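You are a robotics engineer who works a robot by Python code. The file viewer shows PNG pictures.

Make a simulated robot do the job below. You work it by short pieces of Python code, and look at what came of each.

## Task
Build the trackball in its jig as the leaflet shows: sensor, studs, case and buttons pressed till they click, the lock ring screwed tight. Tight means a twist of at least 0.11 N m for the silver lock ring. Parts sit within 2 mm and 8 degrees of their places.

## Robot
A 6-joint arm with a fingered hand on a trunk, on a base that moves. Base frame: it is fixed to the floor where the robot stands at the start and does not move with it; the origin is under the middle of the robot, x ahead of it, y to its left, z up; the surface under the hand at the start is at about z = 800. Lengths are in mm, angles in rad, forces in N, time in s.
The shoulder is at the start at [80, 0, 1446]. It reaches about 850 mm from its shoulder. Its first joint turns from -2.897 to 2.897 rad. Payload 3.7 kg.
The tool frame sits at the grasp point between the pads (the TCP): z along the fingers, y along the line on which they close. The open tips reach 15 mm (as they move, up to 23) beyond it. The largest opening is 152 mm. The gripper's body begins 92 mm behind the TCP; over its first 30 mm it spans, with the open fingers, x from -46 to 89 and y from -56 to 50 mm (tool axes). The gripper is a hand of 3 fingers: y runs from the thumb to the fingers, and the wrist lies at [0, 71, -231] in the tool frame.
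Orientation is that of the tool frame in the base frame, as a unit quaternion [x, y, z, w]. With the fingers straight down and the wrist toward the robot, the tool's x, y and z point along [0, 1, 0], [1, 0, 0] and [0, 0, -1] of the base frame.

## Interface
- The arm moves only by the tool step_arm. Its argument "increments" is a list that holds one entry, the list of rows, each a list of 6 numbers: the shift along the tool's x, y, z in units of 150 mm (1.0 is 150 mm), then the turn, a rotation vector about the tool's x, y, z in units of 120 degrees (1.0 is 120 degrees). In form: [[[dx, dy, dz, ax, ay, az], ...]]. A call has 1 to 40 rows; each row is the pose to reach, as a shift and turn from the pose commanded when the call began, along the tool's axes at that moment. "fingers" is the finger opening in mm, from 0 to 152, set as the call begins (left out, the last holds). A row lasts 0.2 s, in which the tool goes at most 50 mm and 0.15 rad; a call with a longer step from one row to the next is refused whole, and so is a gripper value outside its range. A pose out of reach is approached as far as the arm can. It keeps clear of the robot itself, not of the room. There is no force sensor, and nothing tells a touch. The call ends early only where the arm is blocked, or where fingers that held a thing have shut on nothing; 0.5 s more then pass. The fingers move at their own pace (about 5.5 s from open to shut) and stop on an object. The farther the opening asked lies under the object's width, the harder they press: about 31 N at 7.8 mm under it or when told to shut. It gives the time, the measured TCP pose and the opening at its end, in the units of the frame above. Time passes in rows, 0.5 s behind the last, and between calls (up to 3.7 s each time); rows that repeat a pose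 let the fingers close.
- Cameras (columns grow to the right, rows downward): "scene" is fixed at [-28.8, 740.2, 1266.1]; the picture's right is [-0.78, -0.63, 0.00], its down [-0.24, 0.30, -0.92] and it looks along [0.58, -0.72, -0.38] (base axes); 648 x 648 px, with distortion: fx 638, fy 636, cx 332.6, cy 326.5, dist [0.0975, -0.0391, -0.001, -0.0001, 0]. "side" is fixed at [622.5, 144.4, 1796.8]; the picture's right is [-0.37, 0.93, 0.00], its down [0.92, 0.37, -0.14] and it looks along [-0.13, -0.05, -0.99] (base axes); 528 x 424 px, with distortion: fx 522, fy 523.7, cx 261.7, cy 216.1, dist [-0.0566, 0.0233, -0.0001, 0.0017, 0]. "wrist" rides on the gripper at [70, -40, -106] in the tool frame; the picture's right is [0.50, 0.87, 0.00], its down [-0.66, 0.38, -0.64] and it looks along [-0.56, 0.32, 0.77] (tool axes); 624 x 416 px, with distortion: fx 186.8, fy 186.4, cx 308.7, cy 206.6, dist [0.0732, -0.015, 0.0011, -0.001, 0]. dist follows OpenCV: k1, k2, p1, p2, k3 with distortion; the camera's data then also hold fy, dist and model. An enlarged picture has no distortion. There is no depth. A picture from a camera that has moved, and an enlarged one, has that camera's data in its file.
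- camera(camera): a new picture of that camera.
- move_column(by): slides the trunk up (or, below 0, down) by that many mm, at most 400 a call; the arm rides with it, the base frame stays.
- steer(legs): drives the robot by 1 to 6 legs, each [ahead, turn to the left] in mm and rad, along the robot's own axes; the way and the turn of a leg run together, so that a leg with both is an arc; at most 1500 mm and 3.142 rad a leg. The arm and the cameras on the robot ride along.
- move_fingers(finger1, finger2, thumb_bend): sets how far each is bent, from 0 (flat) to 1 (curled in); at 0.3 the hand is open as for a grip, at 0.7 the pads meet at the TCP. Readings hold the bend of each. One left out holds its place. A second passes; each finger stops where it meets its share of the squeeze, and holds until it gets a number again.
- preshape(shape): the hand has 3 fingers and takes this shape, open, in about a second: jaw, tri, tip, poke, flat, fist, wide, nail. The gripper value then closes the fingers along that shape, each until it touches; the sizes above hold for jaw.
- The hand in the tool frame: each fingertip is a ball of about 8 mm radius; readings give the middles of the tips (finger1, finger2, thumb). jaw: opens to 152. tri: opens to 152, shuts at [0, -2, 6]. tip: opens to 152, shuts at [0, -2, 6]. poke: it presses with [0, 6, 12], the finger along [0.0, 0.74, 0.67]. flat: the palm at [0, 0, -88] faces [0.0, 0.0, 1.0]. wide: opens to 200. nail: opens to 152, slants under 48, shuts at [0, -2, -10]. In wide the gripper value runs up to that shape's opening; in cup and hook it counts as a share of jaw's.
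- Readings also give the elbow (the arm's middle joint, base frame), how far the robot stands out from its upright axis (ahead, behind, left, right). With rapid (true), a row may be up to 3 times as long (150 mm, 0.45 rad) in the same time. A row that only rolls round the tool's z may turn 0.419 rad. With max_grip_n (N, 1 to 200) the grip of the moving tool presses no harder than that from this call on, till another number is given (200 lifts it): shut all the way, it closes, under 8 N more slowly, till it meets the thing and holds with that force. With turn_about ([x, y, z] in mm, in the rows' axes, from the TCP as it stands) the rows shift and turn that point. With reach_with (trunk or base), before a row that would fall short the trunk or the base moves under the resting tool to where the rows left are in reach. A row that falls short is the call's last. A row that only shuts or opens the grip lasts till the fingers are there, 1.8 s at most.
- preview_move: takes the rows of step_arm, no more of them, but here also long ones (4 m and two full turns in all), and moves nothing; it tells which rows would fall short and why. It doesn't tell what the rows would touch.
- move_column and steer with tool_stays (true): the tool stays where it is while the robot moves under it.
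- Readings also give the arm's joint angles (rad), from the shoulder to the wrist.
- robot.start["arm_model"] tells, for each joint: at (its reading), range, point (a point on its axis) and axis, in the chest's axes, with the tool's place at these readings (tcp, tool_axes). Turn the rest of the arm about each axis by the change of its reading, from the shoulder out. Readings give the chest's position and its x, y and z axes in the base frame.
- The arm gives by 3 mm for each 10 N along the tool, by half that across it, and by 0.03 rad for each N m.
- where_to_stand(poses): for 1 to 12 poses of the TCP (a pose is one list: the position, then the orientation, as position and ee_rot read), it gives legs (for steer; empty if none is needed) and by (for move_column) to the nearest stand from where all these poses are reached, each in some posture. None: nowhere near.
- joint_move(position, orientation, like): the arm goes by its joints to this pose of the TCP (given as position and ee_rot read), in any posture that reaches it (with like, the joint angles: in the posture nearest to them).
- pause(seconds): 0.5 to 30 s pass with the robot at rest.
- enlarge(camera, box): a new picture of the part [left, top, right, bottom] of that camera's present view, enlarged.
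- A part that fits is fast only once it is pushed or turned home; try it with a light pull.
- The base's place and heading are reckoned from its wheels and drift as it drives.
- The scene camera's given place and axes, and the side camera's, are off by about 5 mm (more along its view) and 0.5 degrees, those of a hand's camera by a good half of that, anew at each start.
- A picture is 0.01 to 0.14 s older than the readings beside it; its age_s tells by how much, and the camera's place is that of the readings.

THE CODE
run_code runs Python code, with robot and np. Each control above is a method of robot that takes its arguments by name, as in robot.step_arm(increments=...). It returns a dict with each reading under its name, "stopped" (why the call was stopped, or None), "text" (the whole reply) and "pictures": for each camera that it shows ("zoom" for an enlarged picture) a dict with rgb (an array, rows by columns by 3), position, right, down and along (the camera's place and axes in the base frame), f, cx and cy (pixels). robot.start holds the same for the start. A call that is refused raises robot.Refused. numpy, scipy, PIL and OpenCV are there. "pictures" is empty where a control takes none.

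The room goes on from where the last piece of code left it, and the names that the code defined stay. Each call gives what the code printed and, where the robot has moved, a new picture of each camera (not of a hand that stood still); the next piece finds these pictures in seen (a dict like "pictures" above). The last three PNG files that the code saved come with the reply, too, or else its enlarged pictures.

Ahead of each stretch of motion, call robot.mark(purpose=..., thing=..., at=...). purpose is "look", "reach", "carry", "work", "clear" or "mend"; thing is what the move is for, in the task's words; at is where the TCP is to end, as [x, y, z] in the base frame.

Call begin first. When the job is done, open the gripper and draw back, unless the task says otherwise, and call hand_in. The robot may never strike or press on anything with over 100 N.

Request:
begin()

```text
The code runs in /workdir/runs/start0.
time: 0.0
position: [533.3, 62.6, 923.3]
ee_rot: [0.707, 0.707, 0.0, 0.001]
width: 152.0
shape: jaw
bend: [0.3, 0.3, 0.3]
fingertips: [[73.1, 41.8, 5.7], [-73.1, 41.7, 5.8], [0.2, -84.1, 6.0]]
joint angles: [-0.119, 0.871, 0.0, 0.445, 0.084, -2.011, 0.127]
elbow: [359.2, 35.8, 1254.6]
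trunk travel left (down, up): [-806.0, 34.0]
robot x, y, heading: [-0.8, -0.5, -0.001]
stands out: [659.0, 268.0, 304.0, 304.0]
chest position: [1.4, -0.5, 1447.0]
chest axes: [[1.0, 0.0, 0.0], [0.0, 1.0, 0.0], [0.0, 0.0, 1.0]]
at 0 s; pictures: scene, wrist, side
```

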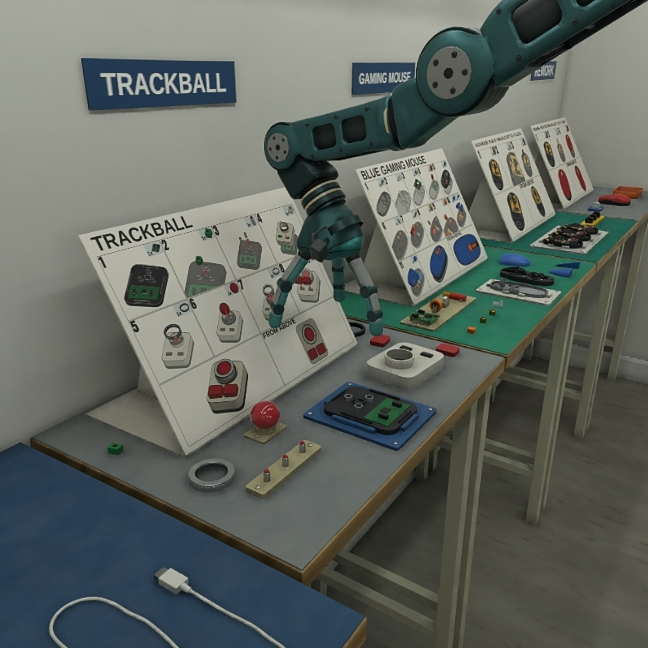

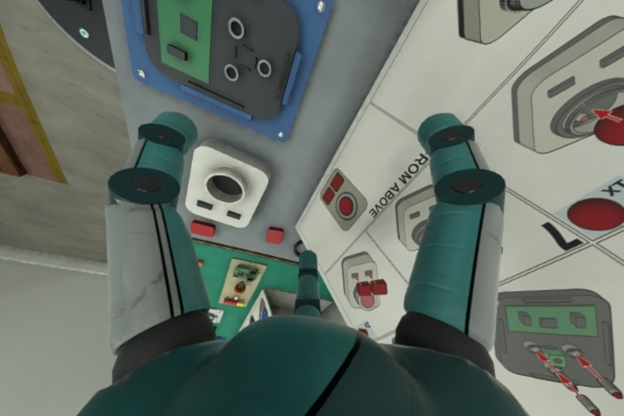

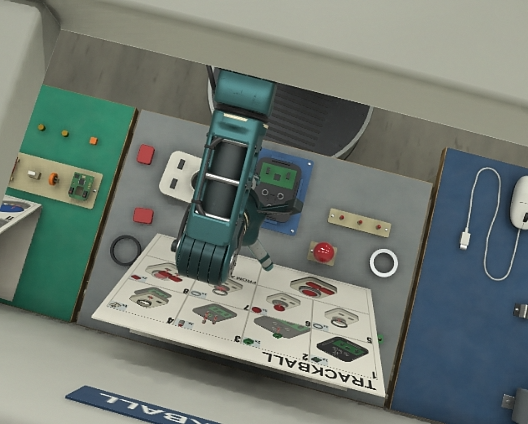

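```python
import numpy as np, json
from PIL import Image
print({k:(v if k!='pictures' else list(v)) for k,v in robot.start.items()})
def save(pic,name): Image.fromarray(pic['rgb']).save(name)
def zoom(cam,box,name=None):
    r=robot.enlarge(camera=cam,box=box); p=r['pictures']['zoom']
    if name: save(p,name)
    return p
p=zoom('scene',[80,200,230,350],'a.png'); print(p['rgb'].shape,{k:v for k,v in p.items() if k!='rgb'})
p=zoom('scene',[190,185,340,335],'b.png')
p=zoom('scene',[170,290,370,470],'c.png')
```

```text
{'stopped': None, 'text': 'time: 0.0\nposition: [533.3, 62.6, 923.3]\nee_rot: [0.707, 0.707, 0.0, 0.001]\nwidth: 152.0\nshape: jaw\nbend: [0.3, 0.3, 0.3]\nfingertips: [[73.1, 41.8, 5.7], [-73.1, 41.7, 5.8], [0.2, -84.1, 6.0]]\njoint angles: [-0.119, 0.871, 0.0, 0.445, 0.084, -2.011, 0.127]\nelbow: [359.2, 35.8, 1254.6]\ntrunk travel left (down, up): [-806.0, 34.0]\nrobot x, y, heading: [-0.8, -0.5, -0.001]\nstands out: [659.0, 268.0, 304.0, 304.0]\nchest position: [1.4, -0.5, 1447.0]\nchest axes: [[1.0, 0.0, 0.0], [0.0, 1.0, 0.0], [0.0, 0.0, 1.0]]', 'time': 0.0, 'position': [533.3, 62.6, 923.3], 'ee_rot': [0.707, 0.707, 0.0, 0.001], 'width': 152.0, 'shape': 'jaw', 'bend': [0.3, 0.3, 0.3], 'fingertips': [[73.1, 41.8, 5.7], [-73.1, 41.7, 5.8], [0.2, -84.1, 6.0]], 'joint angles': [-0.119, 0.871, 0.0, 0.445, 0.084, -2.011, 0.127], 'elbow': [359.2, 35.8, 1254.6], 'trunk travel left (down, up)': [-806.0, 34.0], 'robot x, y, heading': [-0.8, -0.5, -0.001], 'stands out': [659.0, 268.0, 304.0, 304.0], 'chest position': [1.4, -0.5, 1447.0], 'chest axes': [[1.0, 0.0, 0.0], [0.0, 1.0, 0.0], [0.0, 0.0, 1.0]], 'pictures': ['scene', 'wrist', 'side'], 'arm_model': {'at': [-0.11833, 0.87162, 0.0, 0.44506, 0.08395, -2.0101, 0.12671], 'range': [[-2.86234, 2.86234], [-1.15192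, 2.16421], [0.0, 0.0], [0.03491, 2.56563], [-2.86234, 2.86234], [-2.00713, 0.95993], [-3.00197, 3.00197]], 'point': [[79.9, 0.0, 98.3], [79.9, 0.0, 0.1], [157.8, 9.2, -65.8], [361.7, 33.5, -192.7], [433.5, 42.0, -247.7], [604.5, 62.3, -292.5], [559.5, 62.4, -346.1]], 'axis': [[0.0, 0.0, -1.0], [0.1181, -0.993, 0.0], [0.0, 0.0, 0.0], [0.1181, -0.993, 0.0], [0.9611, 0.1143, -0.2513], [0.0967, -0.992, -0.0812], [-0.6428, 0.0001, -0.7661]], 'slides': [False, False, False, False, False, False, False], 'tcp': [533.8, 62.4, -523.0], 'tool_axes': [[0.0001, 1.0, 0.0], [1.0, -0.0001, 0.0], [0.0, 0.0, -1.0]]}}
(648, 648, 3) {'position': array([ -28.8,  740.2, 1266.1]), 'right': array([-0.7752, -0.6318,  0.    ]), 'down': array([-0.2429,  0.298 , -0.9232]), 'along': array([ 0.5832, -0.7156, -0.3844]), 'f': 2765.0, 'cx': 1084.4, 'cy': 546.0, 'age_s': 0.036}
at 0 s; pictures: a.png, b.png, c.png
```

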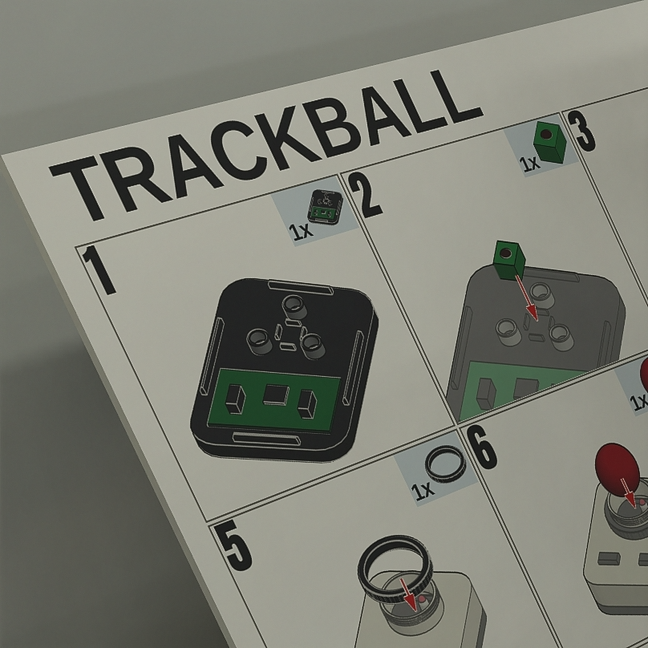

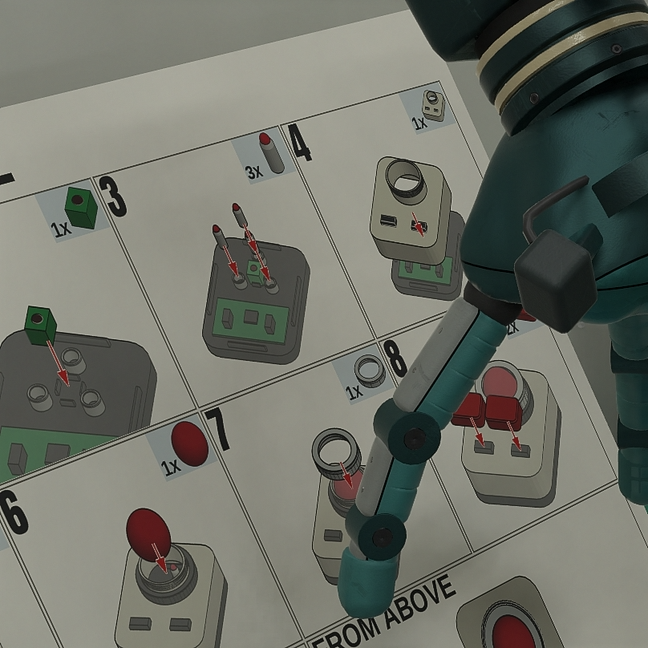

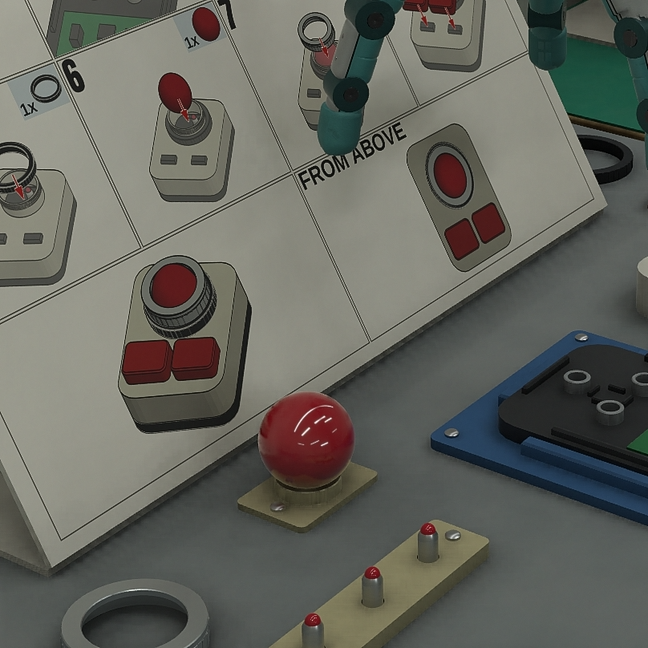

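```python
P={}
P['sc_jig']=zoom('scene',[300,345,440,485],'a.png')
P['sc_case']=zoom('scene',[345,300,465,420],'b.png')
P['sc_studs']=zoom('scene',[180,385,330,535],'c.png')
```

```text
at 0 s; pictures: a.png, b.png, c.png
```

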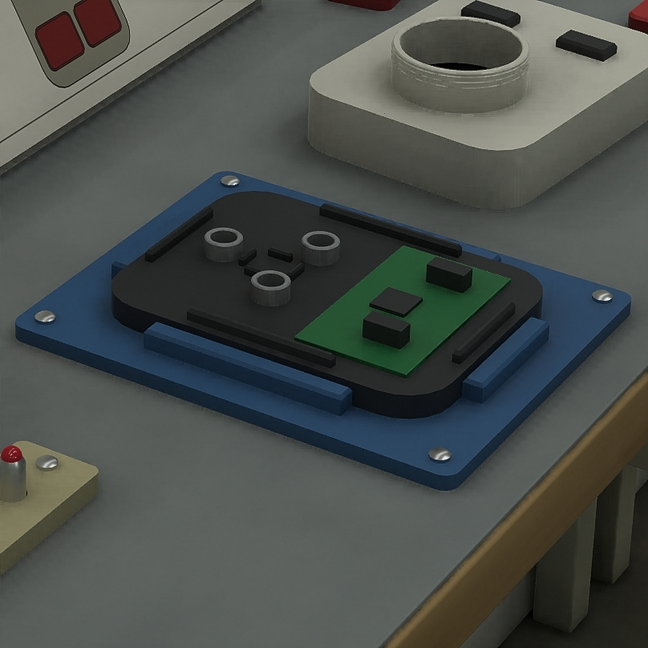

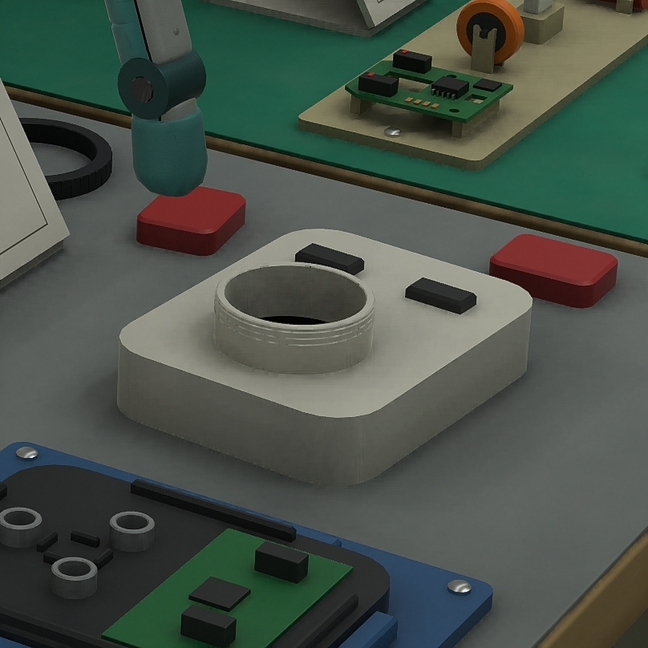

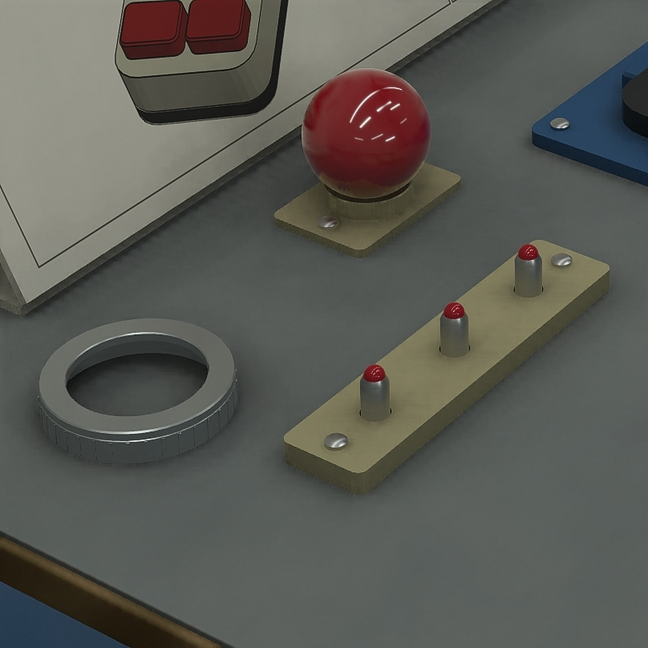

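```python
P['si_jig']=zoom('side',[230,140,330,240],'a.png')
P['si_case']=zoom('side',[95,135,230,275],'b.png')
P['si_studs']=zoom('side',[300,190,410,300],'c.png')
```

```text
at 0 s; pictures: a.png, b.png, c.png
```

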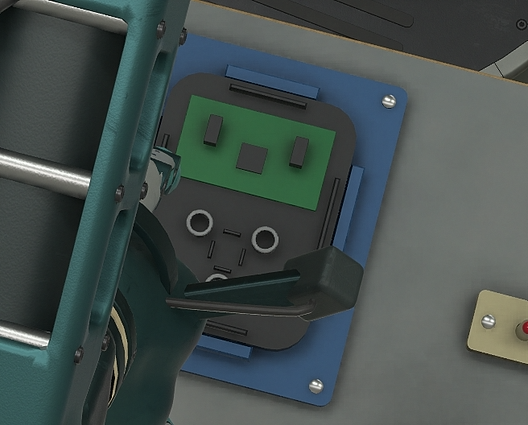

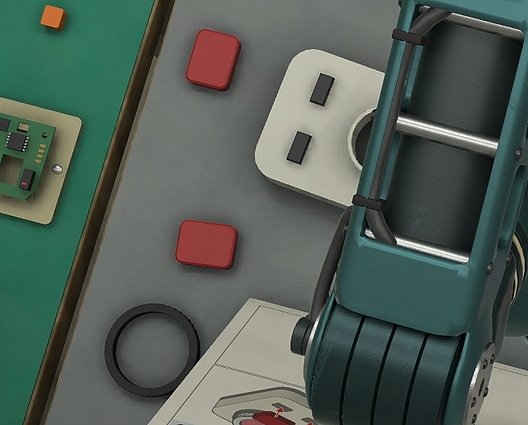

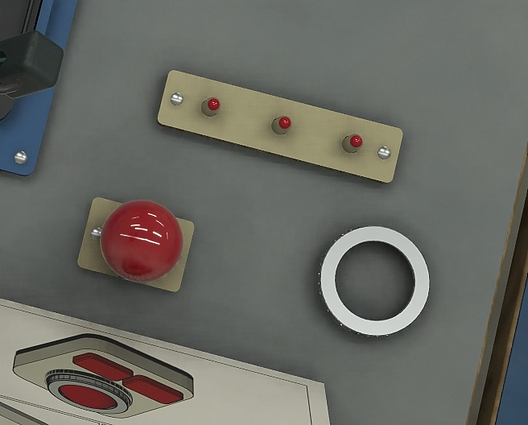

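```python
P['sc_sens']=zoom('scene',[65,390,205,500],'a.png')
P['si_sens']=zoom('side',[335,280,425,400],'b.png')
P['sc_sens2']=zoom('scene',[95,428,135,468],'c.png')
```

```text
at 0 s; pictures: a.png, b.png, c.png
```

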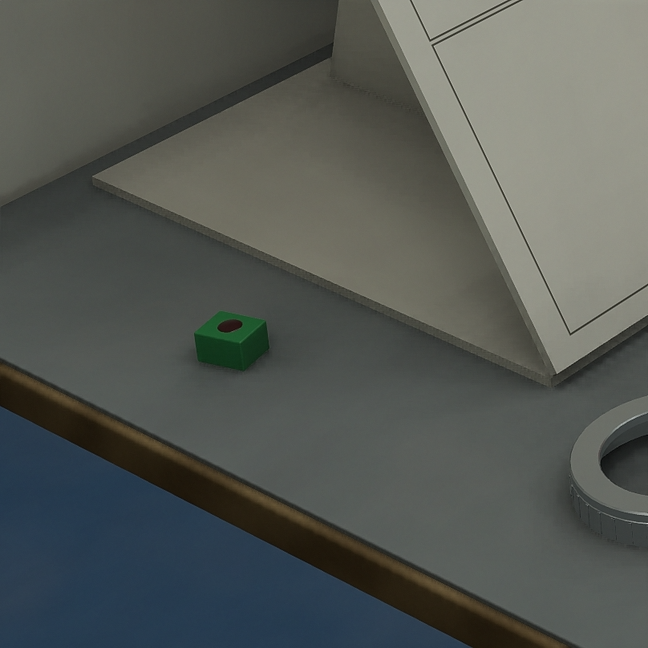

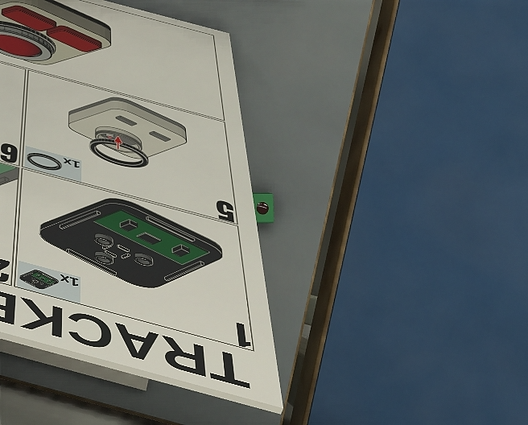

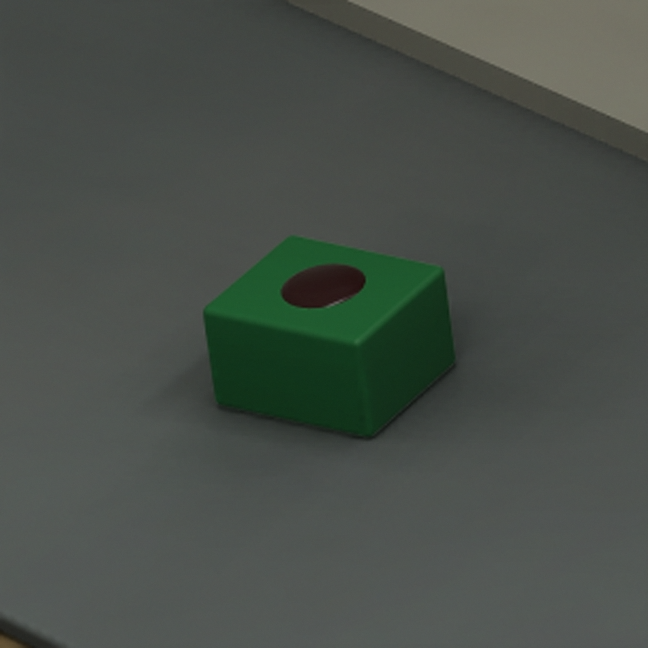

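```python
P['w0_jig']=zoom('wrist',[120,0,340,147],'a.png')
P['w0_case']=zoom('wrist',[160,130,340,270],'b.png')
P['w0_leaf']=zoom('wrist',[300,150,450,350],'c.png')
for k in ['w0_jig','w0_case']: print({kk:v for kk,v in P[k].items() if kk!='rgb'},P[k]['rgb'].shape)
for c,p in robot.start['pictures'].items(): print(c,{kk:v for kk,v in p.items() if kk!='rgb'})
```

```text
{'position': array([ 494.8,  131.8, 1029.7]), 'right': array([ 0.8659,  0.5003, -0.    ]), 'down': array([ 0.3827, -0.6625,  0.6439]), 'along': array([ 0.3221, -0.5575, -0.7651]), 'f': 556.5, 'cx': 530.6, 'cy': 582.3, 'age_s': 0.021} (414, 624, 3)
{'position': array([ 494.8,  131.8, 1029.7]), 'right': array([ 0.8659,  0.5003, -0.    ]), 'down': array([ 0.3827, -0.6625,  0.6439]), 'along': array([ 0.3221, -0.5575, -0.7651]), 'f': 557.5, 'cx': 478.6, 'cy': 226.3, 'age_s': 0.021} (414, 624, 3)
scene {'position': array([ -28.8,  740.2, 1266.1]), 'right': array([-0.7752, -0.6318,  0.    ]), 'down': array([-0.2429,  0.298 , -0.9232]), 'along': array([ 0.5832, -0.7156, -0.3844]), 'f': 638.0, 'cx': 332.6, 'cy': 326.5, 'fy': 636.0, 'dist': array([ 0.0975, -0.0391, -0.001 , -0.0001,  0.    ]), 'model': 'radial', 'age_s': 0.036}
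wrist {'position': array([ 494.8,  131.8, 1029.7]), 'right': array([ 0.8659,  0.5003, -0.    ]), 'down': array([ 0.3827, -0.6625,  0.6439]), 'along': array([ 0.3221, -0.5575, -0.7651]), 'f': 186.8, 'cx': 308.7, 'cy': 206.6, 'fy': 186.4, 'dist': array([ 0.0732, -0.015 ,  0.0011, -0.001 ,  0.    ]), 'model': 'radial', 'age_s': 0.021}
side {'position': array([ 622.5,  144.4, 1796.8]), 'right': array([-0.371 ,  0.9286,  0.    ]), 'down': array([ 0.9191,  0.3672, -0.1429]), 'along': array([-0.1327, -0.053 , -0.9897]), 'f': 522.0, 'cx': 261.7, 'cy': 216.1, 'fy': 523.7, 'dist': array([-0.0566,  0.0233, -0.0001,  0.0017,  0.    ]), 'model': 'radial', 'age_s': 0.035}
at 0 s; pictures: a.png, b.png, c.png
```

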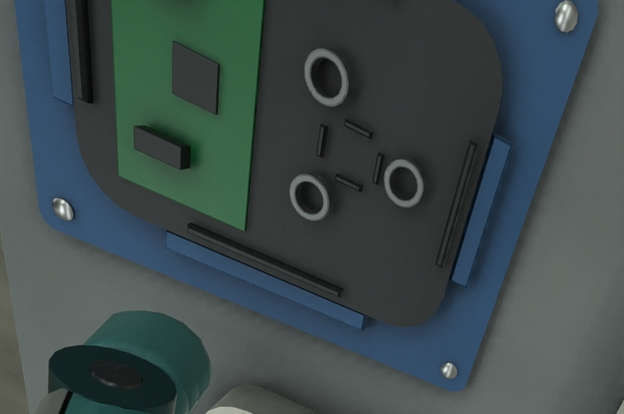

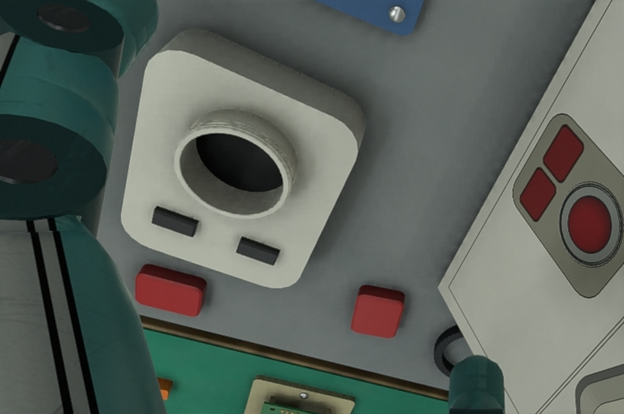

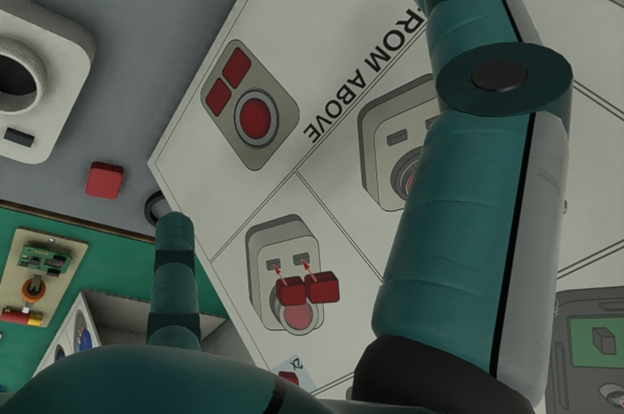

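```python
import cv2, pickle
from scipy.spatial.transform import Rotation as Rot
from scipy.optimize import least_squares
np.set_printoptions(precision=2,suppress=True,linewidth=160)
def camR(p):
    M=np.array([p['right'],p['down'],p['along']],float).T
    U,_,Vt=np.linalg.svd(M); return U@Vt
def ray0(p,u,v):
    if 'dist' in p:
        K=np.array([[p['f'],0,p['cx']],[0,p['fy'],p['cy']],[0,0,1]])
        x,y=cv2.undistortPoints(np.array([[[u,v]]],float),K,p['dist']).ravel()
    else: x,y=(u-p['cx'])/p['f'],(v-p['cy'])/p['f']
    d=camR(p)@np.array([x,y,1.]); return np.array(p['position'],float),d/np.linalg.norm(d)
def onz0(p,u,v,z):
    o,d=ray0(p,u,v); return o+d*(z-o[2])/d[2]
def tri_r(rs):
    A=np.zeros((3,3));b=np.zeros(3)
    for o,d in rs:
        M=np.eye(3)-np.outer(d,d);A+=M;b+=M@o
    X=np.linalg.solve(A,b)
    return X,np.array([np.linalg.norm(np.cross(X-o,d)) for o,d in rs])
def tri0(*obs): return tri_r([ray0(P[k] if isinstance(k,str) else k,u,v) for k,u,v in obs])
S0=robot.start['pictures']
print('screw near-left',tri0(('sc_jig',440,455),('si_jig',389,101)))
print('screw far-left',tri0(('sc_jig',44,317),('si_jig',316,386),('w0_jig',566,16)))
print('screw far-right',tri0(('sc_jig',230,181),('w0_jig',449,371)))
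print('screw near-right',tri0(('sc_jig',602,296),('w0_jig',63,209)))
print('boss L',tri0(('sc_jig',270,281),('si_jig',265,239),('w0_jig',326,77)))
print('boss R',tri0(('sc_jig',321,241),('si_jig',199,223),('w0_jig',309,197)))
print('boss F',tri0(('sc_jig',224,237),('w0_jig',404,183)))
print('stud1',tri0(('sc_studs',528,252),('si_studs',214,104)))
print('stud2',tri0(('sc_studs',454,311),('si_studs',285,122)))
print('stud3',tri0(('sc_studs',374,374),('si_studs',356,141)))
print('ball',tri0(('sc_studs',366,133),('si_studs',141,239)))
print('ring',tri0(('sc_studs',137,375),('si_studs',375,280)))
print('sensor',tri0(('sc_sens',230,326),('si_sens',263,208)))
print('leaflet corner bl',tri0(('sc_sens',556,373),('si_sens',229,33)))
print('leaflet corner tl',tri0((S0['scene'],80,234),('si_sens',283,412)))
print('leaflet corner br',tri0(('sc_case',69,235),('si_case',250,298)))
print('button far',tri0(('sc_case',191,208),('si_case',206,243)))
print('button near',tri0(('sc_case',553,258),('si_case',213,59)))
print('black ring',onz0(P['si_case'],152,350,810), onz0(P['si_case'],105,350,810))
print('leaflet tr',onz0(S0['side'],92,317,1050))
```

```text
screw near-left (array([358.39, 138.45, 804.7 ]), array([1.37, 1.37]))
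screw far-left (array([492.94, 154.81, 807.02]), array([2.03, 1.9 , 0.27]))
screw far-right (array([504.83,  46.27, 805.16]), array([1.53, 1.53]))
screw near-right (array([369.5 ,  30.75, 803.82]), array([0.43, 0.43]))
boss L (array([441.09, 109.6 , 818.12]), array([1.91, 1.88, 0.32]))
boss R (array([444.68,  79.21, 817.48]), array([2.36, 2.4 , 0.46]))
boss F (array([467.99,  97.02, 818.54]), array([1.48, 1.48]))
stud1 (array([435.61, 233.12, 821.13]), array([1.56, 1.56]))
stud2 (array([431.34, 268.61, 821.38]), array([1.27, 1.27]))
stud3 (array([427.45, 304.08, 821.57]), array([1.09, 1.09]))
ball (array([511.43, 222.8 , 827.92]), array([1.6, 1.6]))
ring (array([486.5 , 337.26, 813.06]), array([1.15, 1.15]))
sensor (array([621.32, 377.87, 815.48]), array([1.81, 1.81]))
leaflet corner bl (array([542.14, 331.51, 809.93]), array([1.39, 1.39]))
leaflet corner tl (array([ 688.43,  346.63, 1071.47]), array([5.12, 5.12]))
leaflet corner br (array([591.61, -84.89, 803.23]), array([3.69, 3.69]))
button far (array([ 569.99, -124.03,  805.57]), array([3.39, 3.39]))
button near (array([ 457.96, -168.35,  803.74]), array([3.15, 3.15]))
black ring [ 647.36 -124.76  810.  ] [ 658.28 -152.07  810.  ]
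leaflet tr [ 745.63  -65.84 1050.  ]
at 0 s; pictures: none, as the robot has not moved
```

```python
P['sc_seat']=zoom('scene',[335,383,380,418],'a.png')
P['si_seat']=zoom('side',[258,185,290,211],'b.png')
P['w0_seat']=zoom('wrist',[195,10,305,88],'c.png')
```

```text
at 0 s; pictures: a.png, b.png, c.png
```

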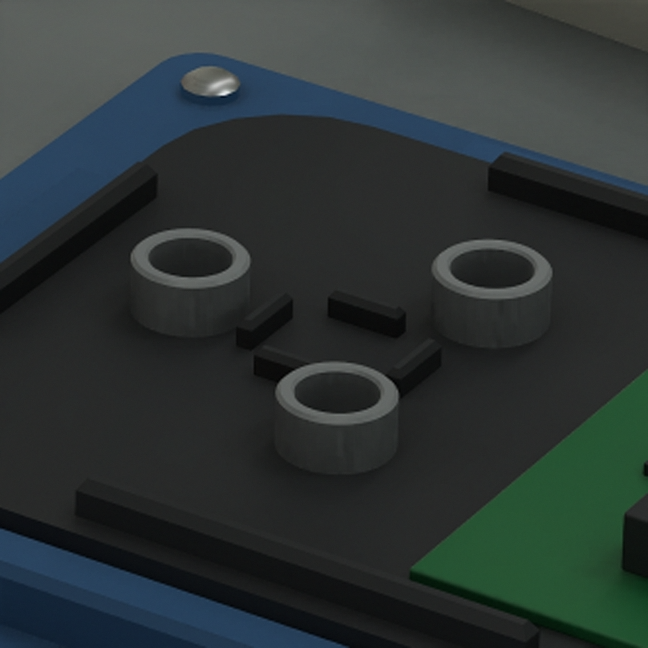

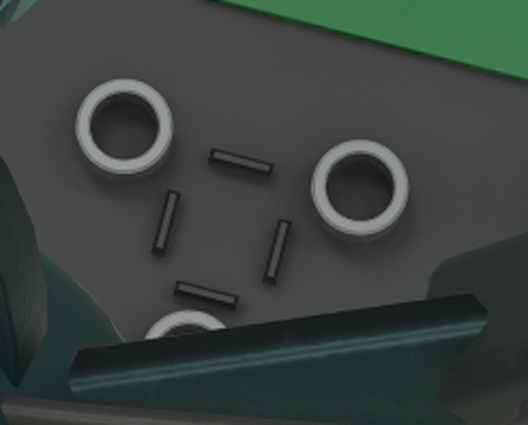

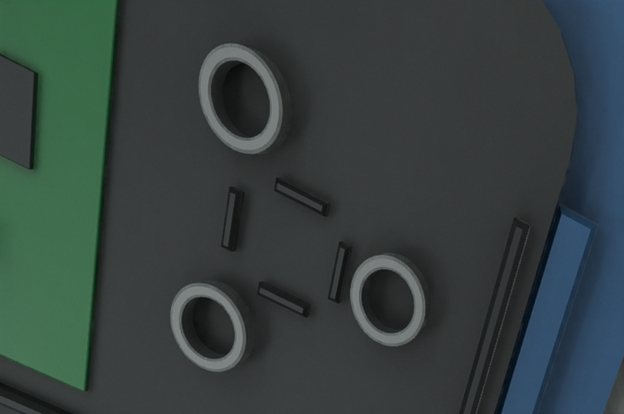

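```python
P['sc_hand']=zoom('scene',[210,110,450,350],'a.png')
p=zoom('scene',[175,220,255,300],'b.png')
p=zoom('scene',[150,295,260,420],'c.png')
```

```text
at 0 s; pictures: a.png, b.png, c.png
```

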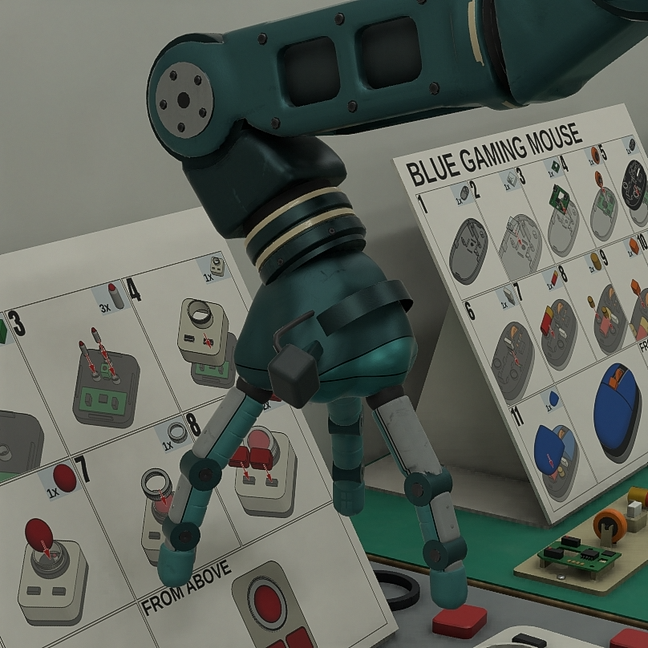

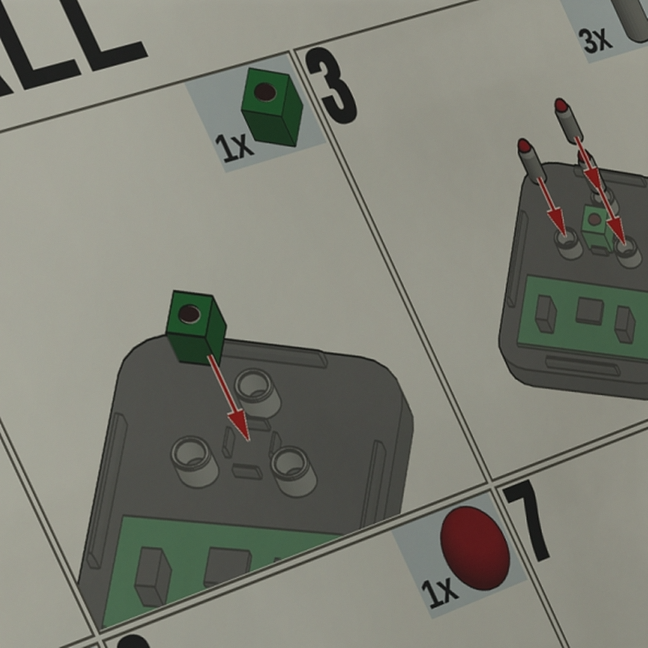

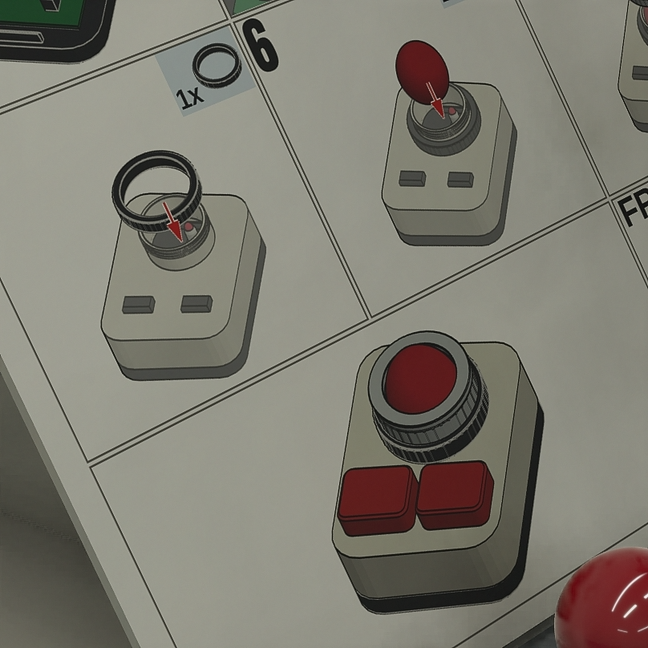

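```python
def proj0(p,X):
    X=np.atleast_2d(X).astype(float); c=(X-p['position'])@camR(p)
    if 'dist' in p:
        K=np.array([[p['f'],0,p['cx']],[0,p['fy'],p['cy']],[0,0,1]])
        uv=cv2.projectPoints(c,np.zeros(3),np.zeros(3),K,p['dist'])[0].reshape(-1,2)
    else: uv=np.c_[p['f']*c[:,0]/c[:,2]+p['cx'],p['f']*c[:,1]/c[:,2]+p['cy']]
    return uv
SZ={'scene':(648,648),'side':(528,424),'wrist':(624,416)}
def zat(cam,X,w,base=None,name=None):
    base=base or S0[cam]; u,v=proj0(base,X)[0]; W,H=SZ[cam]; h=w*H/W
    l=int(round(np.clip(u-w/2,0,W-w))); t=int(round(np.clip(v-h/2,0,H-h)))
    p=zoom(cam,[l,t,int(l+w),int(round(t+h))],name); p['cam']=cam; return p
for k in P: P[k]['cam']={'sc':'scene','si':'side','w0':'wrist'}[k[:2]]
for c in S0: S0[c]['cam']=c
top=[(291,236),(444,267),(359,345),(204,311)]; bot=[(455,365),(371,437),(217,405)]
B=np.array([onz0(P['sc_sens2'],*q,803) for q in bot]); print(B, np.linalg.norm(np.diff(B,axis=0),axis=1))
for h in (8,9,10):
    T=np.array([onz0(P['sc_sens2'],*q,803+h) for q in top]); print(h,T[1:,:2]-B[:,:2])
d=np.roll(T,-1,0)-T; print(np.linalg.norm(d,axis=1),np.degrees(np.arctan2(d[:,1],d[:,0])))
P['sc_st6']=zat('scene',[431,268,810],90,name='a.png')
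P['si_st6']=zat('side',[431,268,810],76,name='b.png')
P['si_sens2']=zat('side',[621,378,812],30,name='c.png')
```

```text
[[619.37 366.52 803.  ]
 [615.71 376.86 803.  ]
 [629.35 382.09 803.  ]] [10.97 14.61]
8 [[ 1.76 -1.31]
 [ 0.92 -0.68]
 [ 1.27 -0.84]]
9 [[ 0.33 -0.48]
 [-0.5   0.12]
 [-0.18 -0.06]]
10 [[-1.1   0.34]
 [-1.91  0.92]
 [-1.63  0.73]]
[14.58 11.8  14.82 11.54] [-159.08  112.3    19.93  -68.83]
at 0 s; pictures: a.png, b.png, c.png
```

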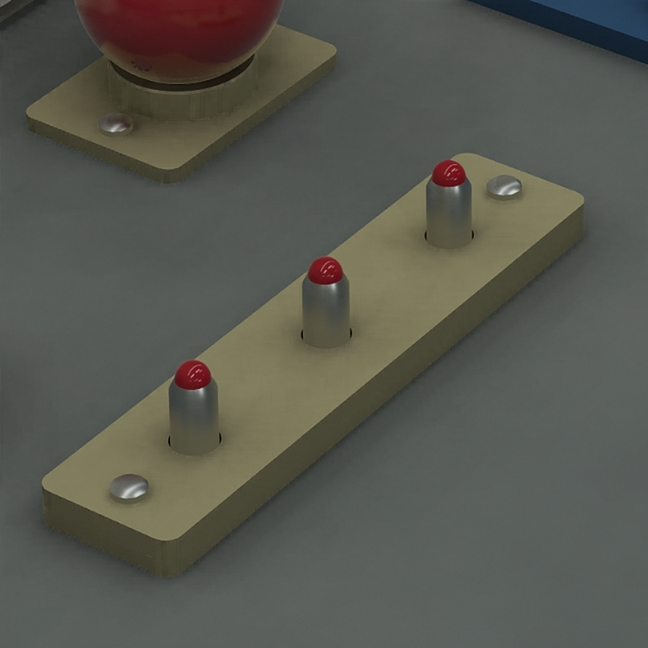

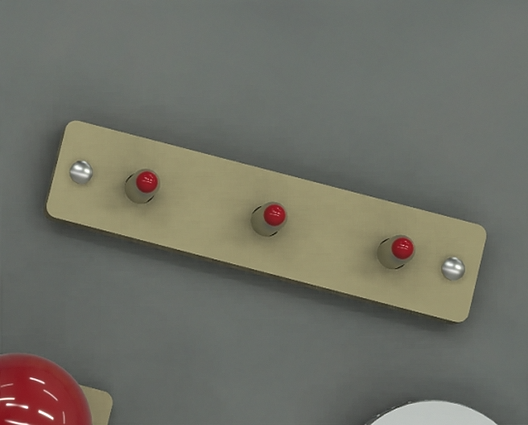

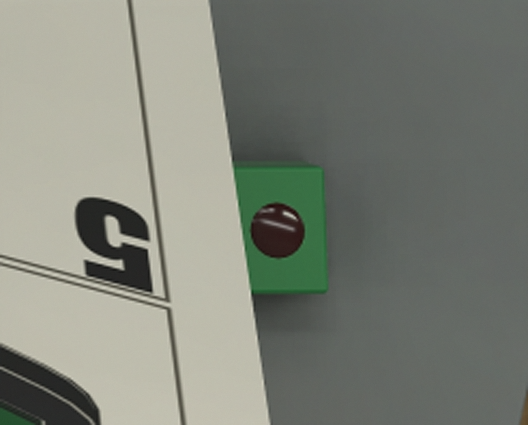

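```python
OBS=[]
def ob(k,**kw):
    for n,uv in kw.items(): OBS.append((k,n,uv[0],uv[1],uv[2] if len(uv)>2 else 1.0))
ob('sc_seat',bF=(190,257),bR=(492,268),bL=(337,392))
ob('si_seat',bR=(124,126),bL=(360,187))
ob('w0_seat',bL=(241,99),bR=(209,327),bF=(388,301))
ob('sc_jig',jNL=(440,455),jFL=(44,317),jFR=(230,181),jNR=(602,296))
ob('si_jig',jNL=(389,101),jFL=(316,386))
ob('w0_jig',jFL=(566,16),jFR=(449,371),jNR=(63,209))
ob('sc_st6',s1=(449,177),s2=(325,274),s3=(193,378),r1=(504,186),r2=(129,488))
ob('si_st6',s1=(147,181),s2=(274,214),s3=(402,247),r1=(81,172),r2=(453,268))
ob('sc_sens2',lens=(323,287)); ob('si_sens2',lens=(277,230))
ob('sc_case',plF=(329,254,2),plN=(440,291,2),btN=(553,258,2),gs=(393,131))
ob('si_case',plF=(299,147,2),plN=(322,89,2),btN=(213,58,2),gs=(57,169))
ob('w0_case',plF=(258,252,2),plN=(175,222,2),btN=(169,294,2),gs=(303,395))
ob('sc_studs',ball=(366,133),ring=(137,375,1.5)); ob('si_studs',ball=(141,239),ring=(375,280,1.5))
ob('sc_sens',lbl=(556,373,3)); ob('si_sens',lbl=(229,33,3),ltl=(283,412,3))
P['sc_tl']=zoom('scene',[60,214,100,254],'a.png'); P['sc_tl']['cam']='scene'
SAMEZ=[['jNL','jFL','jFR','jNR'],['bF','bR','bL'],['s1','s2','s3'],['r1','r2']]
CAL={c:np.zeros(6) for c in ['scene','side','wrist']}; DW={}
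def posekey(p): return tuple(np.round(p['position'],1))
def campose(p,cal=None,dw=None):
    cal=cal or CAL; dw=DW if dw is None else dw
    if '_R' not in p: p['_R']=camR(p)
    R=p['_R']; e=cal[p['cam']].copy()
    if p['cam']=='wrist' and posekey(p) in dw: e=e+dw[posekey(p)]
    return p['position']+R@e[:3], R@Rot.from_rotvec(e[3:]/1000).as_matrix()
def corr(p,**k):
    o,R=campose(p,**k); q={kk:v for kk,v in p.items() if kk!='_R'}; q.update(position=o,right=R[:,0],down=R[:,1],along=R[:,2]); return q
def G(k): return P[k] if isinstance(k,str) else k
def proj(p,X): return proj0(corr(G(p)),X)
def ray(p,u,v): return ray0(corr(G(p)),u,v)
def onz(p,u,v,z): return onz0(corr(G(p)),u,v,z)
def tri(*obs): return tri_r([ray(k,u,v) for k,u,v in obs])
PT={}
def BA(verbose=True,sw=(0.25,0.8)):
    names=sorted({o[1] for o in OBS}); names=[n for n in names if sum(o[1]==n for o in OBS)>1]
    obs=[o for o in OBS if o[1] in names]
    keys=sorted({posekey(P[o[0]]) for o in obs if P[o[0]]['cam']=='wrist'})
    X0=[tri(*[(o[0],o[2],o[3]) for o in obs if o[1]==n])[0] for n in names]
    cams=['scene','side','wrist']
    dirs=[]
    for o in obs:
        p=P[o[0]]; oo,d=ray0(p,o[2],o[3]); dirs.append(camR(p).T@d)
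    def unpack(x):
        cal={c:x[6*i:6*i+6] for i,c in enumerate(cams)}
        dw={k:x[18+6*i:24+6*i] for i,k in enumerate(keys)}
        return cal,dw,dict(zip(names,x[18+6*len(keys):].reshape(-1,3)))
    def res(x,raw=False):
        cal,dw,pt=unpack(x); r=[]; cp={}
        for o,d in zip(obs,dirs):
            p=P[o[0]]
            if o[0] not in cp: cp[o[0]]=campose(p,cal,dw)
            oo,R=cp[o[0]]; c=(pt[o[1]]-oo)@R; e=np.cross(c,d)
            s=np.hypot(0.12,0.7*np.linalg.norm(c)/p['f'])*o[4]
            r.append(e if raw else e/s)
        if raw: return r
        for c in cams:
            k=0.6 if c=='wrist' else 1
            r.append(cal[c]/(k*np.array([3,3,5,6,6,6])))
        for k in keys: r.append(dw[k]/np.array([sw[0]]*3+[sw[1]]*3))
        for g in SAMEZ:
            z=np.array([pt[n][2] for n in g if n in pt]); r.append((z-z.mean())/0.08)
        return np.concatenate(r)
    x0=np.r_[np.concatenate([CAL[c] for c in cams]),np.zeros(6*len(keys)),np.ravel(X0)]
    s=least_squares(res,x0,loss='soft_l1',f_scale=2)
    cal,dw,pt=unpack(s.x); CAL.update(cal); DW.clear(); DW.update(dw); PT.update(pt)
    C=np.sqrt(np.diag(np.linalg.pinv(s.jac.T@s.jac))); cs,_,ps=unpack(C)
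    if verbose:
        for c in cams: print(c,cal[c],'+-',cs[c])
        for k in keys: print(k,dw[k])
        for n in names: print(n,pt[n],'+-',ps[n])
        print('big',[(o[0],o[1],round(float(np.linalg.norm(e)),2)) for o,e in zip(obs,res(s.x,True)) if np.linalg.norm(e)>0.4])
BA()
AM=robot.start['arm_model']; J=[0,1,3,4,5,6]
def FK(q,chest=np.array([0,0,1447.]),links=False):
    R=np.eye(3); t=np.zeros(3); pts=[]
    for j in J:
        a=np.array(AM['axis'][j]); p=np.array(AM['point'][j]); pts.append(R@p+t+chest)
        Rj=Rot.from_rotvec(a/np.linalg.norm(a)*(q[j]-AM['at'][j])).as_matrix()
        t=R@(p-Rj@p)+t; R=R@Rj
    out=(R@np.array(AM['tcp'])+t+chest, R@np.array(AM['tool_axes']).T)
    return out+(np.array(pts),) if links else out
print(FK(robot.start['joint angles']))
```

```text
scene [ -0.21   0.79  -0.23   1.2   -4.05 -13.4 ] +- [2.19 2.2  3.76 1.94 2.46 2.35]
side [-0.74  0.13  0.67  2.41  0.53  5.2 ] +- [2.62 2.58 3.62 2.9  3.05 2.57]
wrist [-0.05  0.13 -0.95 -2.2  -0.45  0.16] +- [1.6  1.57 2.65 2.6  2.98 2.82]
(np.float64(494.8), np.float64(131.8), np.float64(1029.7)) [-0.    0.   -0.01 -0.1  -0.02  0.01]
bF [468.96  97.87 819.69] +- [1.85 2.14 2.83]
bL [441.21 109.89 819.7 ] +- [1.82 2.11 2.83]
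bR [444.76  79.91 819.68] +- [1.84 2.17 2.83]
ball [511.49 223.18 827.05] +- [1.87 1.99 2.81]
btN [ 457.97 -165.33  809.08] +- [2.16 3.22 3.12]
gs [ 560.31 -230.61  805.53] +- [2.35 3.54 3.21]
jFL [492.89 155.   806.95] +- [1.86 2.06 2.88]
jFR [505.63  47.76 806.92] +- [1.96 2.29 2.88]
jNL [358.32 139.03 806.93] +- [1.84 2.09 2.88]
jNR [371.06  32.34 806.93] +- [1.9  2.33 2.88]
lbl [542.12 331.79 807.24] +- [2.15 2.17 3.06]
lens [621.9  378.17 810.97] +- [2.1  2.13 2.91]
plF [493.53 -87.25 826.6 ] +- [2.08 2.85 3.  ]
plN [453.82 -88.34 825.79] +- [2.04 2.83 2.97]
r1 [437.51 216.41 809.23] +- [1.8  1.98 2.84]
r2 [425.13 321.03 809.22] +- [1.8  1.98 2.84]
ring [486.3  337.46 811.02] +- [1.89 2.04 2.89]
s1 [435.34 233.25 820.33] +- [1.79 1.96 2.79]
s2 [431.28 268.72 820.32] +- [1.78 1.95 2.79]
s3 [427.07 304.19 820.34] +- [1.79 1.96 2.79]
big [('si_case', 'plN', 0.42), ('si_case', 'btN', 0.73), ('w0_case', 'plF', 0.5), ('w0_case', 'btN', 0.69), ('si_studs', 'ball', 0.5)]
(array([533.21,  62.62, 923.77]), array([[-0.,  1., -0.],
       [ 1.,  0., -0.],
       [-0., -0., -1.]]))
at 0 s; pictures: a.png
```

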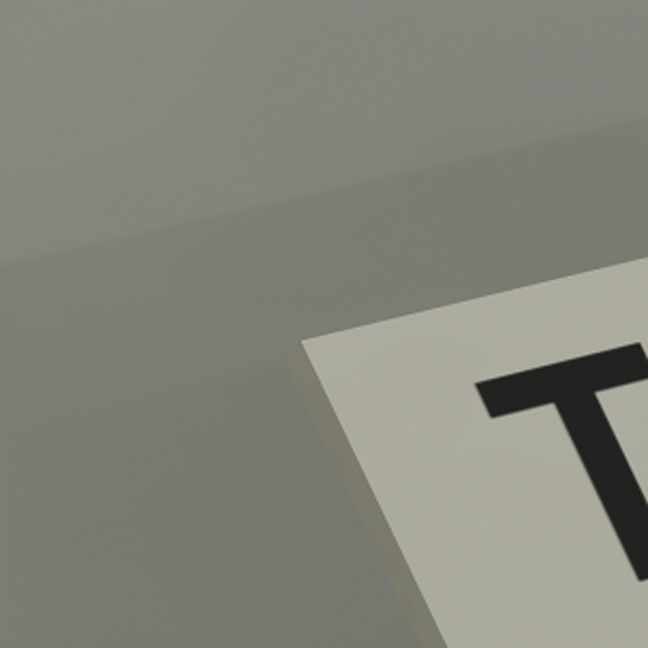

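```python
ob('sc_tl',ltl=(302,341,3)); BA(False); print(PT['ltl'],PT['lbl'])
def toolpose(r): return np.array(r['position'],float), Rot.from_quat(r['ee_rot']).as_matrix()
def tips(r):
    p,R=toolpose(r); return p+np.array(r['fingertips'])@R.T
def draw(p,pts=(),polys=(),balls=(),name=None,gain=1.0,col=(255,255,0)):
    p=G(p); im=np.clip(p['rgb'].astype(float)*gain,0,255).astype(np.uint8).copy()
    for X in pts:
        u,v=proj(p,X)[0]; cv2.drawMarker(im,(int(round(u)),int(round(v))),col,cv2.MARKER_CROSS,9,1)
    for L in polys:
        cv2.polylines(im,[np.round(proj(p,L)*16).astype(np.int32)],False,col,1,cv2.LINE_AA,4)
    o,_=campose(p)
    for X,r in balls:
        X=np.array(X,float); d=X-o; D=np.linalg.norm(d); d/=D; a=np.cross(d,[0.3,0.2,1]); a/=np.linalg.norm(a); b=np.cross(d,a)
        t=np.linspace(0,2*np.pi,60)[:,None]; L=X-d*r*r/D+r*np.sqrt(1-r*r/D/D)*(np.cos(t)*a+np.sin(t)*b)
        cv2.polylines(im,[np.round(proj(p,L)*16).astype(np.int32)],False,(255,0,255),1,cv2.LINE_AA,4)
    if name: Image.fromarray(im).save(name)
    return im
def tile(ims,name,h=424):
    Image.fromarray(np.hstack([cv2.resize(i,(int(i.shape[1]*h/i.shape[0]),h),interpolation=cv2.INTER_AREA) for i in ims])).save(name)
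T=tips(robot.start); print(T)
for i in range(3):
    P[f'sc_t{i}']=zat('scene',T[i]+[0,0,10],50); P[f'w0_t{i}']=zat('wrist',T[i],130)
P['si_t0']=zat('side',T[0],50)
tile([draw(f'sc_t{i}',[T[i]],balls=[(T[i],8)],gain=1.6) for i in range(3)],'a.png',500)
tile([draw(f'w0_t{i}',[T[i]],balls=[(T[i],8)],gain=1.3) for i in range(3)],'b.png',414)
draw('si_t0',[T[0]],balls=[(T[0],8)],name='c.png');
```

```text
[ 690.51  349.57 1065.36] [542.15 332.49 807.31]
[[575.11 135.69 917.56]
 [575.01 -10.51 917.66]
 [449.21  62.79 917.18]]
at 0 s; pictures: a.png, b.png, c.png
```

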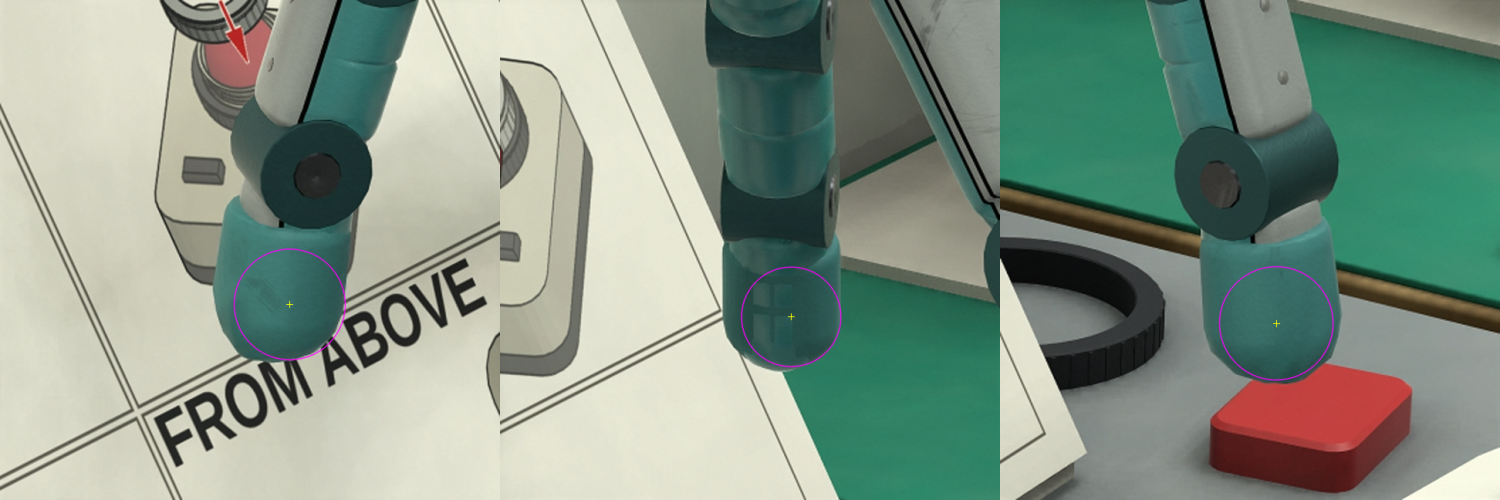

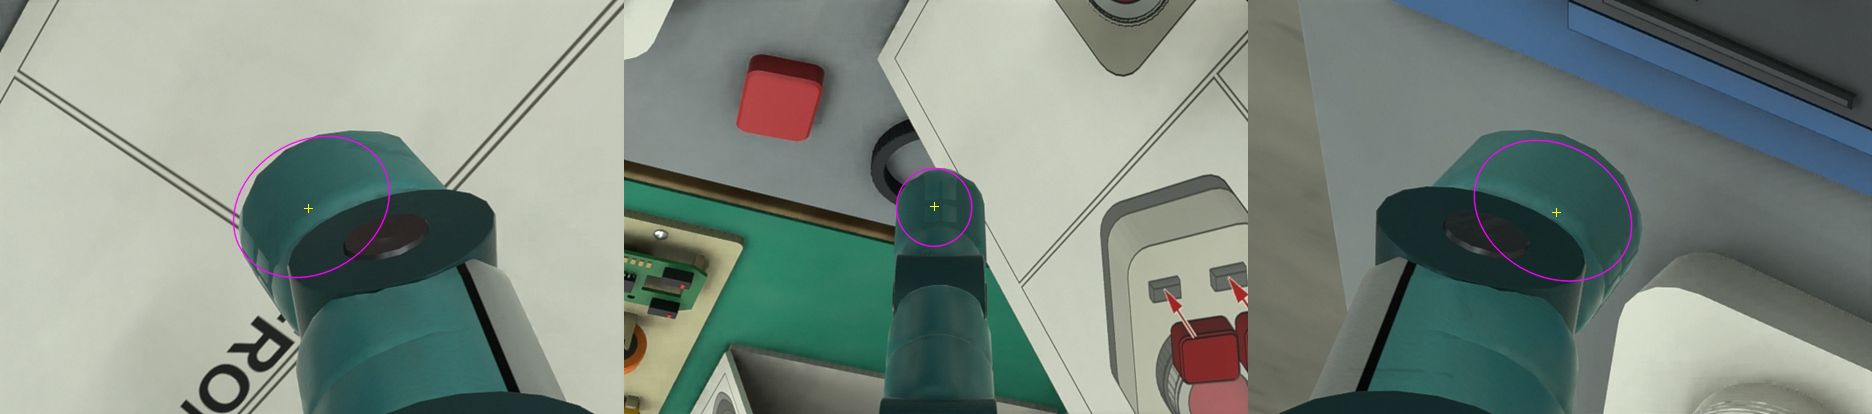

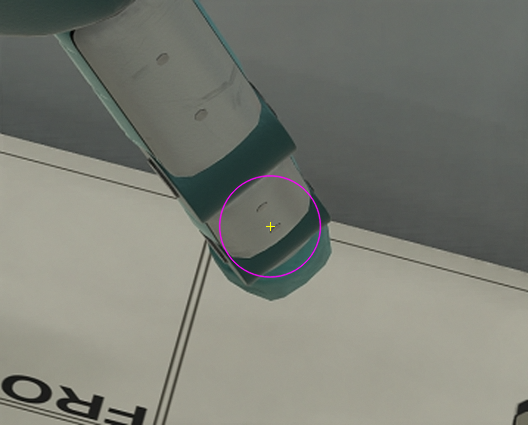

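```python
P['sc_legs']=zoom('scene',[280,340,588,648],'a.png'); P['sc_legs']['cam']='scene'
P['si_base']=zoom('side',[120,20,460,290],'b.png'); P['si_base']['cam']='side'
P['w0_left']=zoom('wrist',[0,0,300,200],'c.png'); P['w0_left']['cam']='wrist'
def Rt(psi,lean=0,laz=0):
    a=np.radians(psi); y=np.array([np.cos(a),np.sin(a),0]); z=np.array([0,0,-1.]); R=np.c_[np.cross(y,z),y,z]
    b=np.radians(laz); return Rot.from_rotvec(np.radians(lean)*np.array([-np.sin(b),np.cos(b),0])).as_matrix()@R
def pose7(p,R): return [float(v) for v in p]+[float(v) for v in Rot.from_matrix(R).as_quat()]
for psi in (20.5,80.5,140.5,200.5,260.5):
    r=robot.where_to_stand(poses=[pose7([622,378,817],Rt(psi,8,97))]); print(psi,r['text'])
for k,u,v in [('side',137,108),('side',438,183),('side',388,408)]: print(onz(S0[k],u,v,802))
```

```text
20.5 legs: None
by: None
80.5 legs: [[0.0, 1.374], [764.9, 0.0], [0.0, -1.374]]
by: -400.0
140.5 legs: [[0.0, 0.321], [237.2, 0.0], [0.0, -0.059]]
by: -200.0
200.5 legs: [[0.0, 0.464], [167.7, 0.0], [0.0, -0.464]]
by: -200.0
260.5 legs: [[0.0, 0.464], [167.7, 0.0], [0.0, -0.464]]
by: -300.0
[ 376.24 -220.36  802.  ]
[300.5  387.15 802.  ]
[733.58 437.68 802.  ]
at 0 s; pictures: scene, wrist, side, a.png, b.png, c.png
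```

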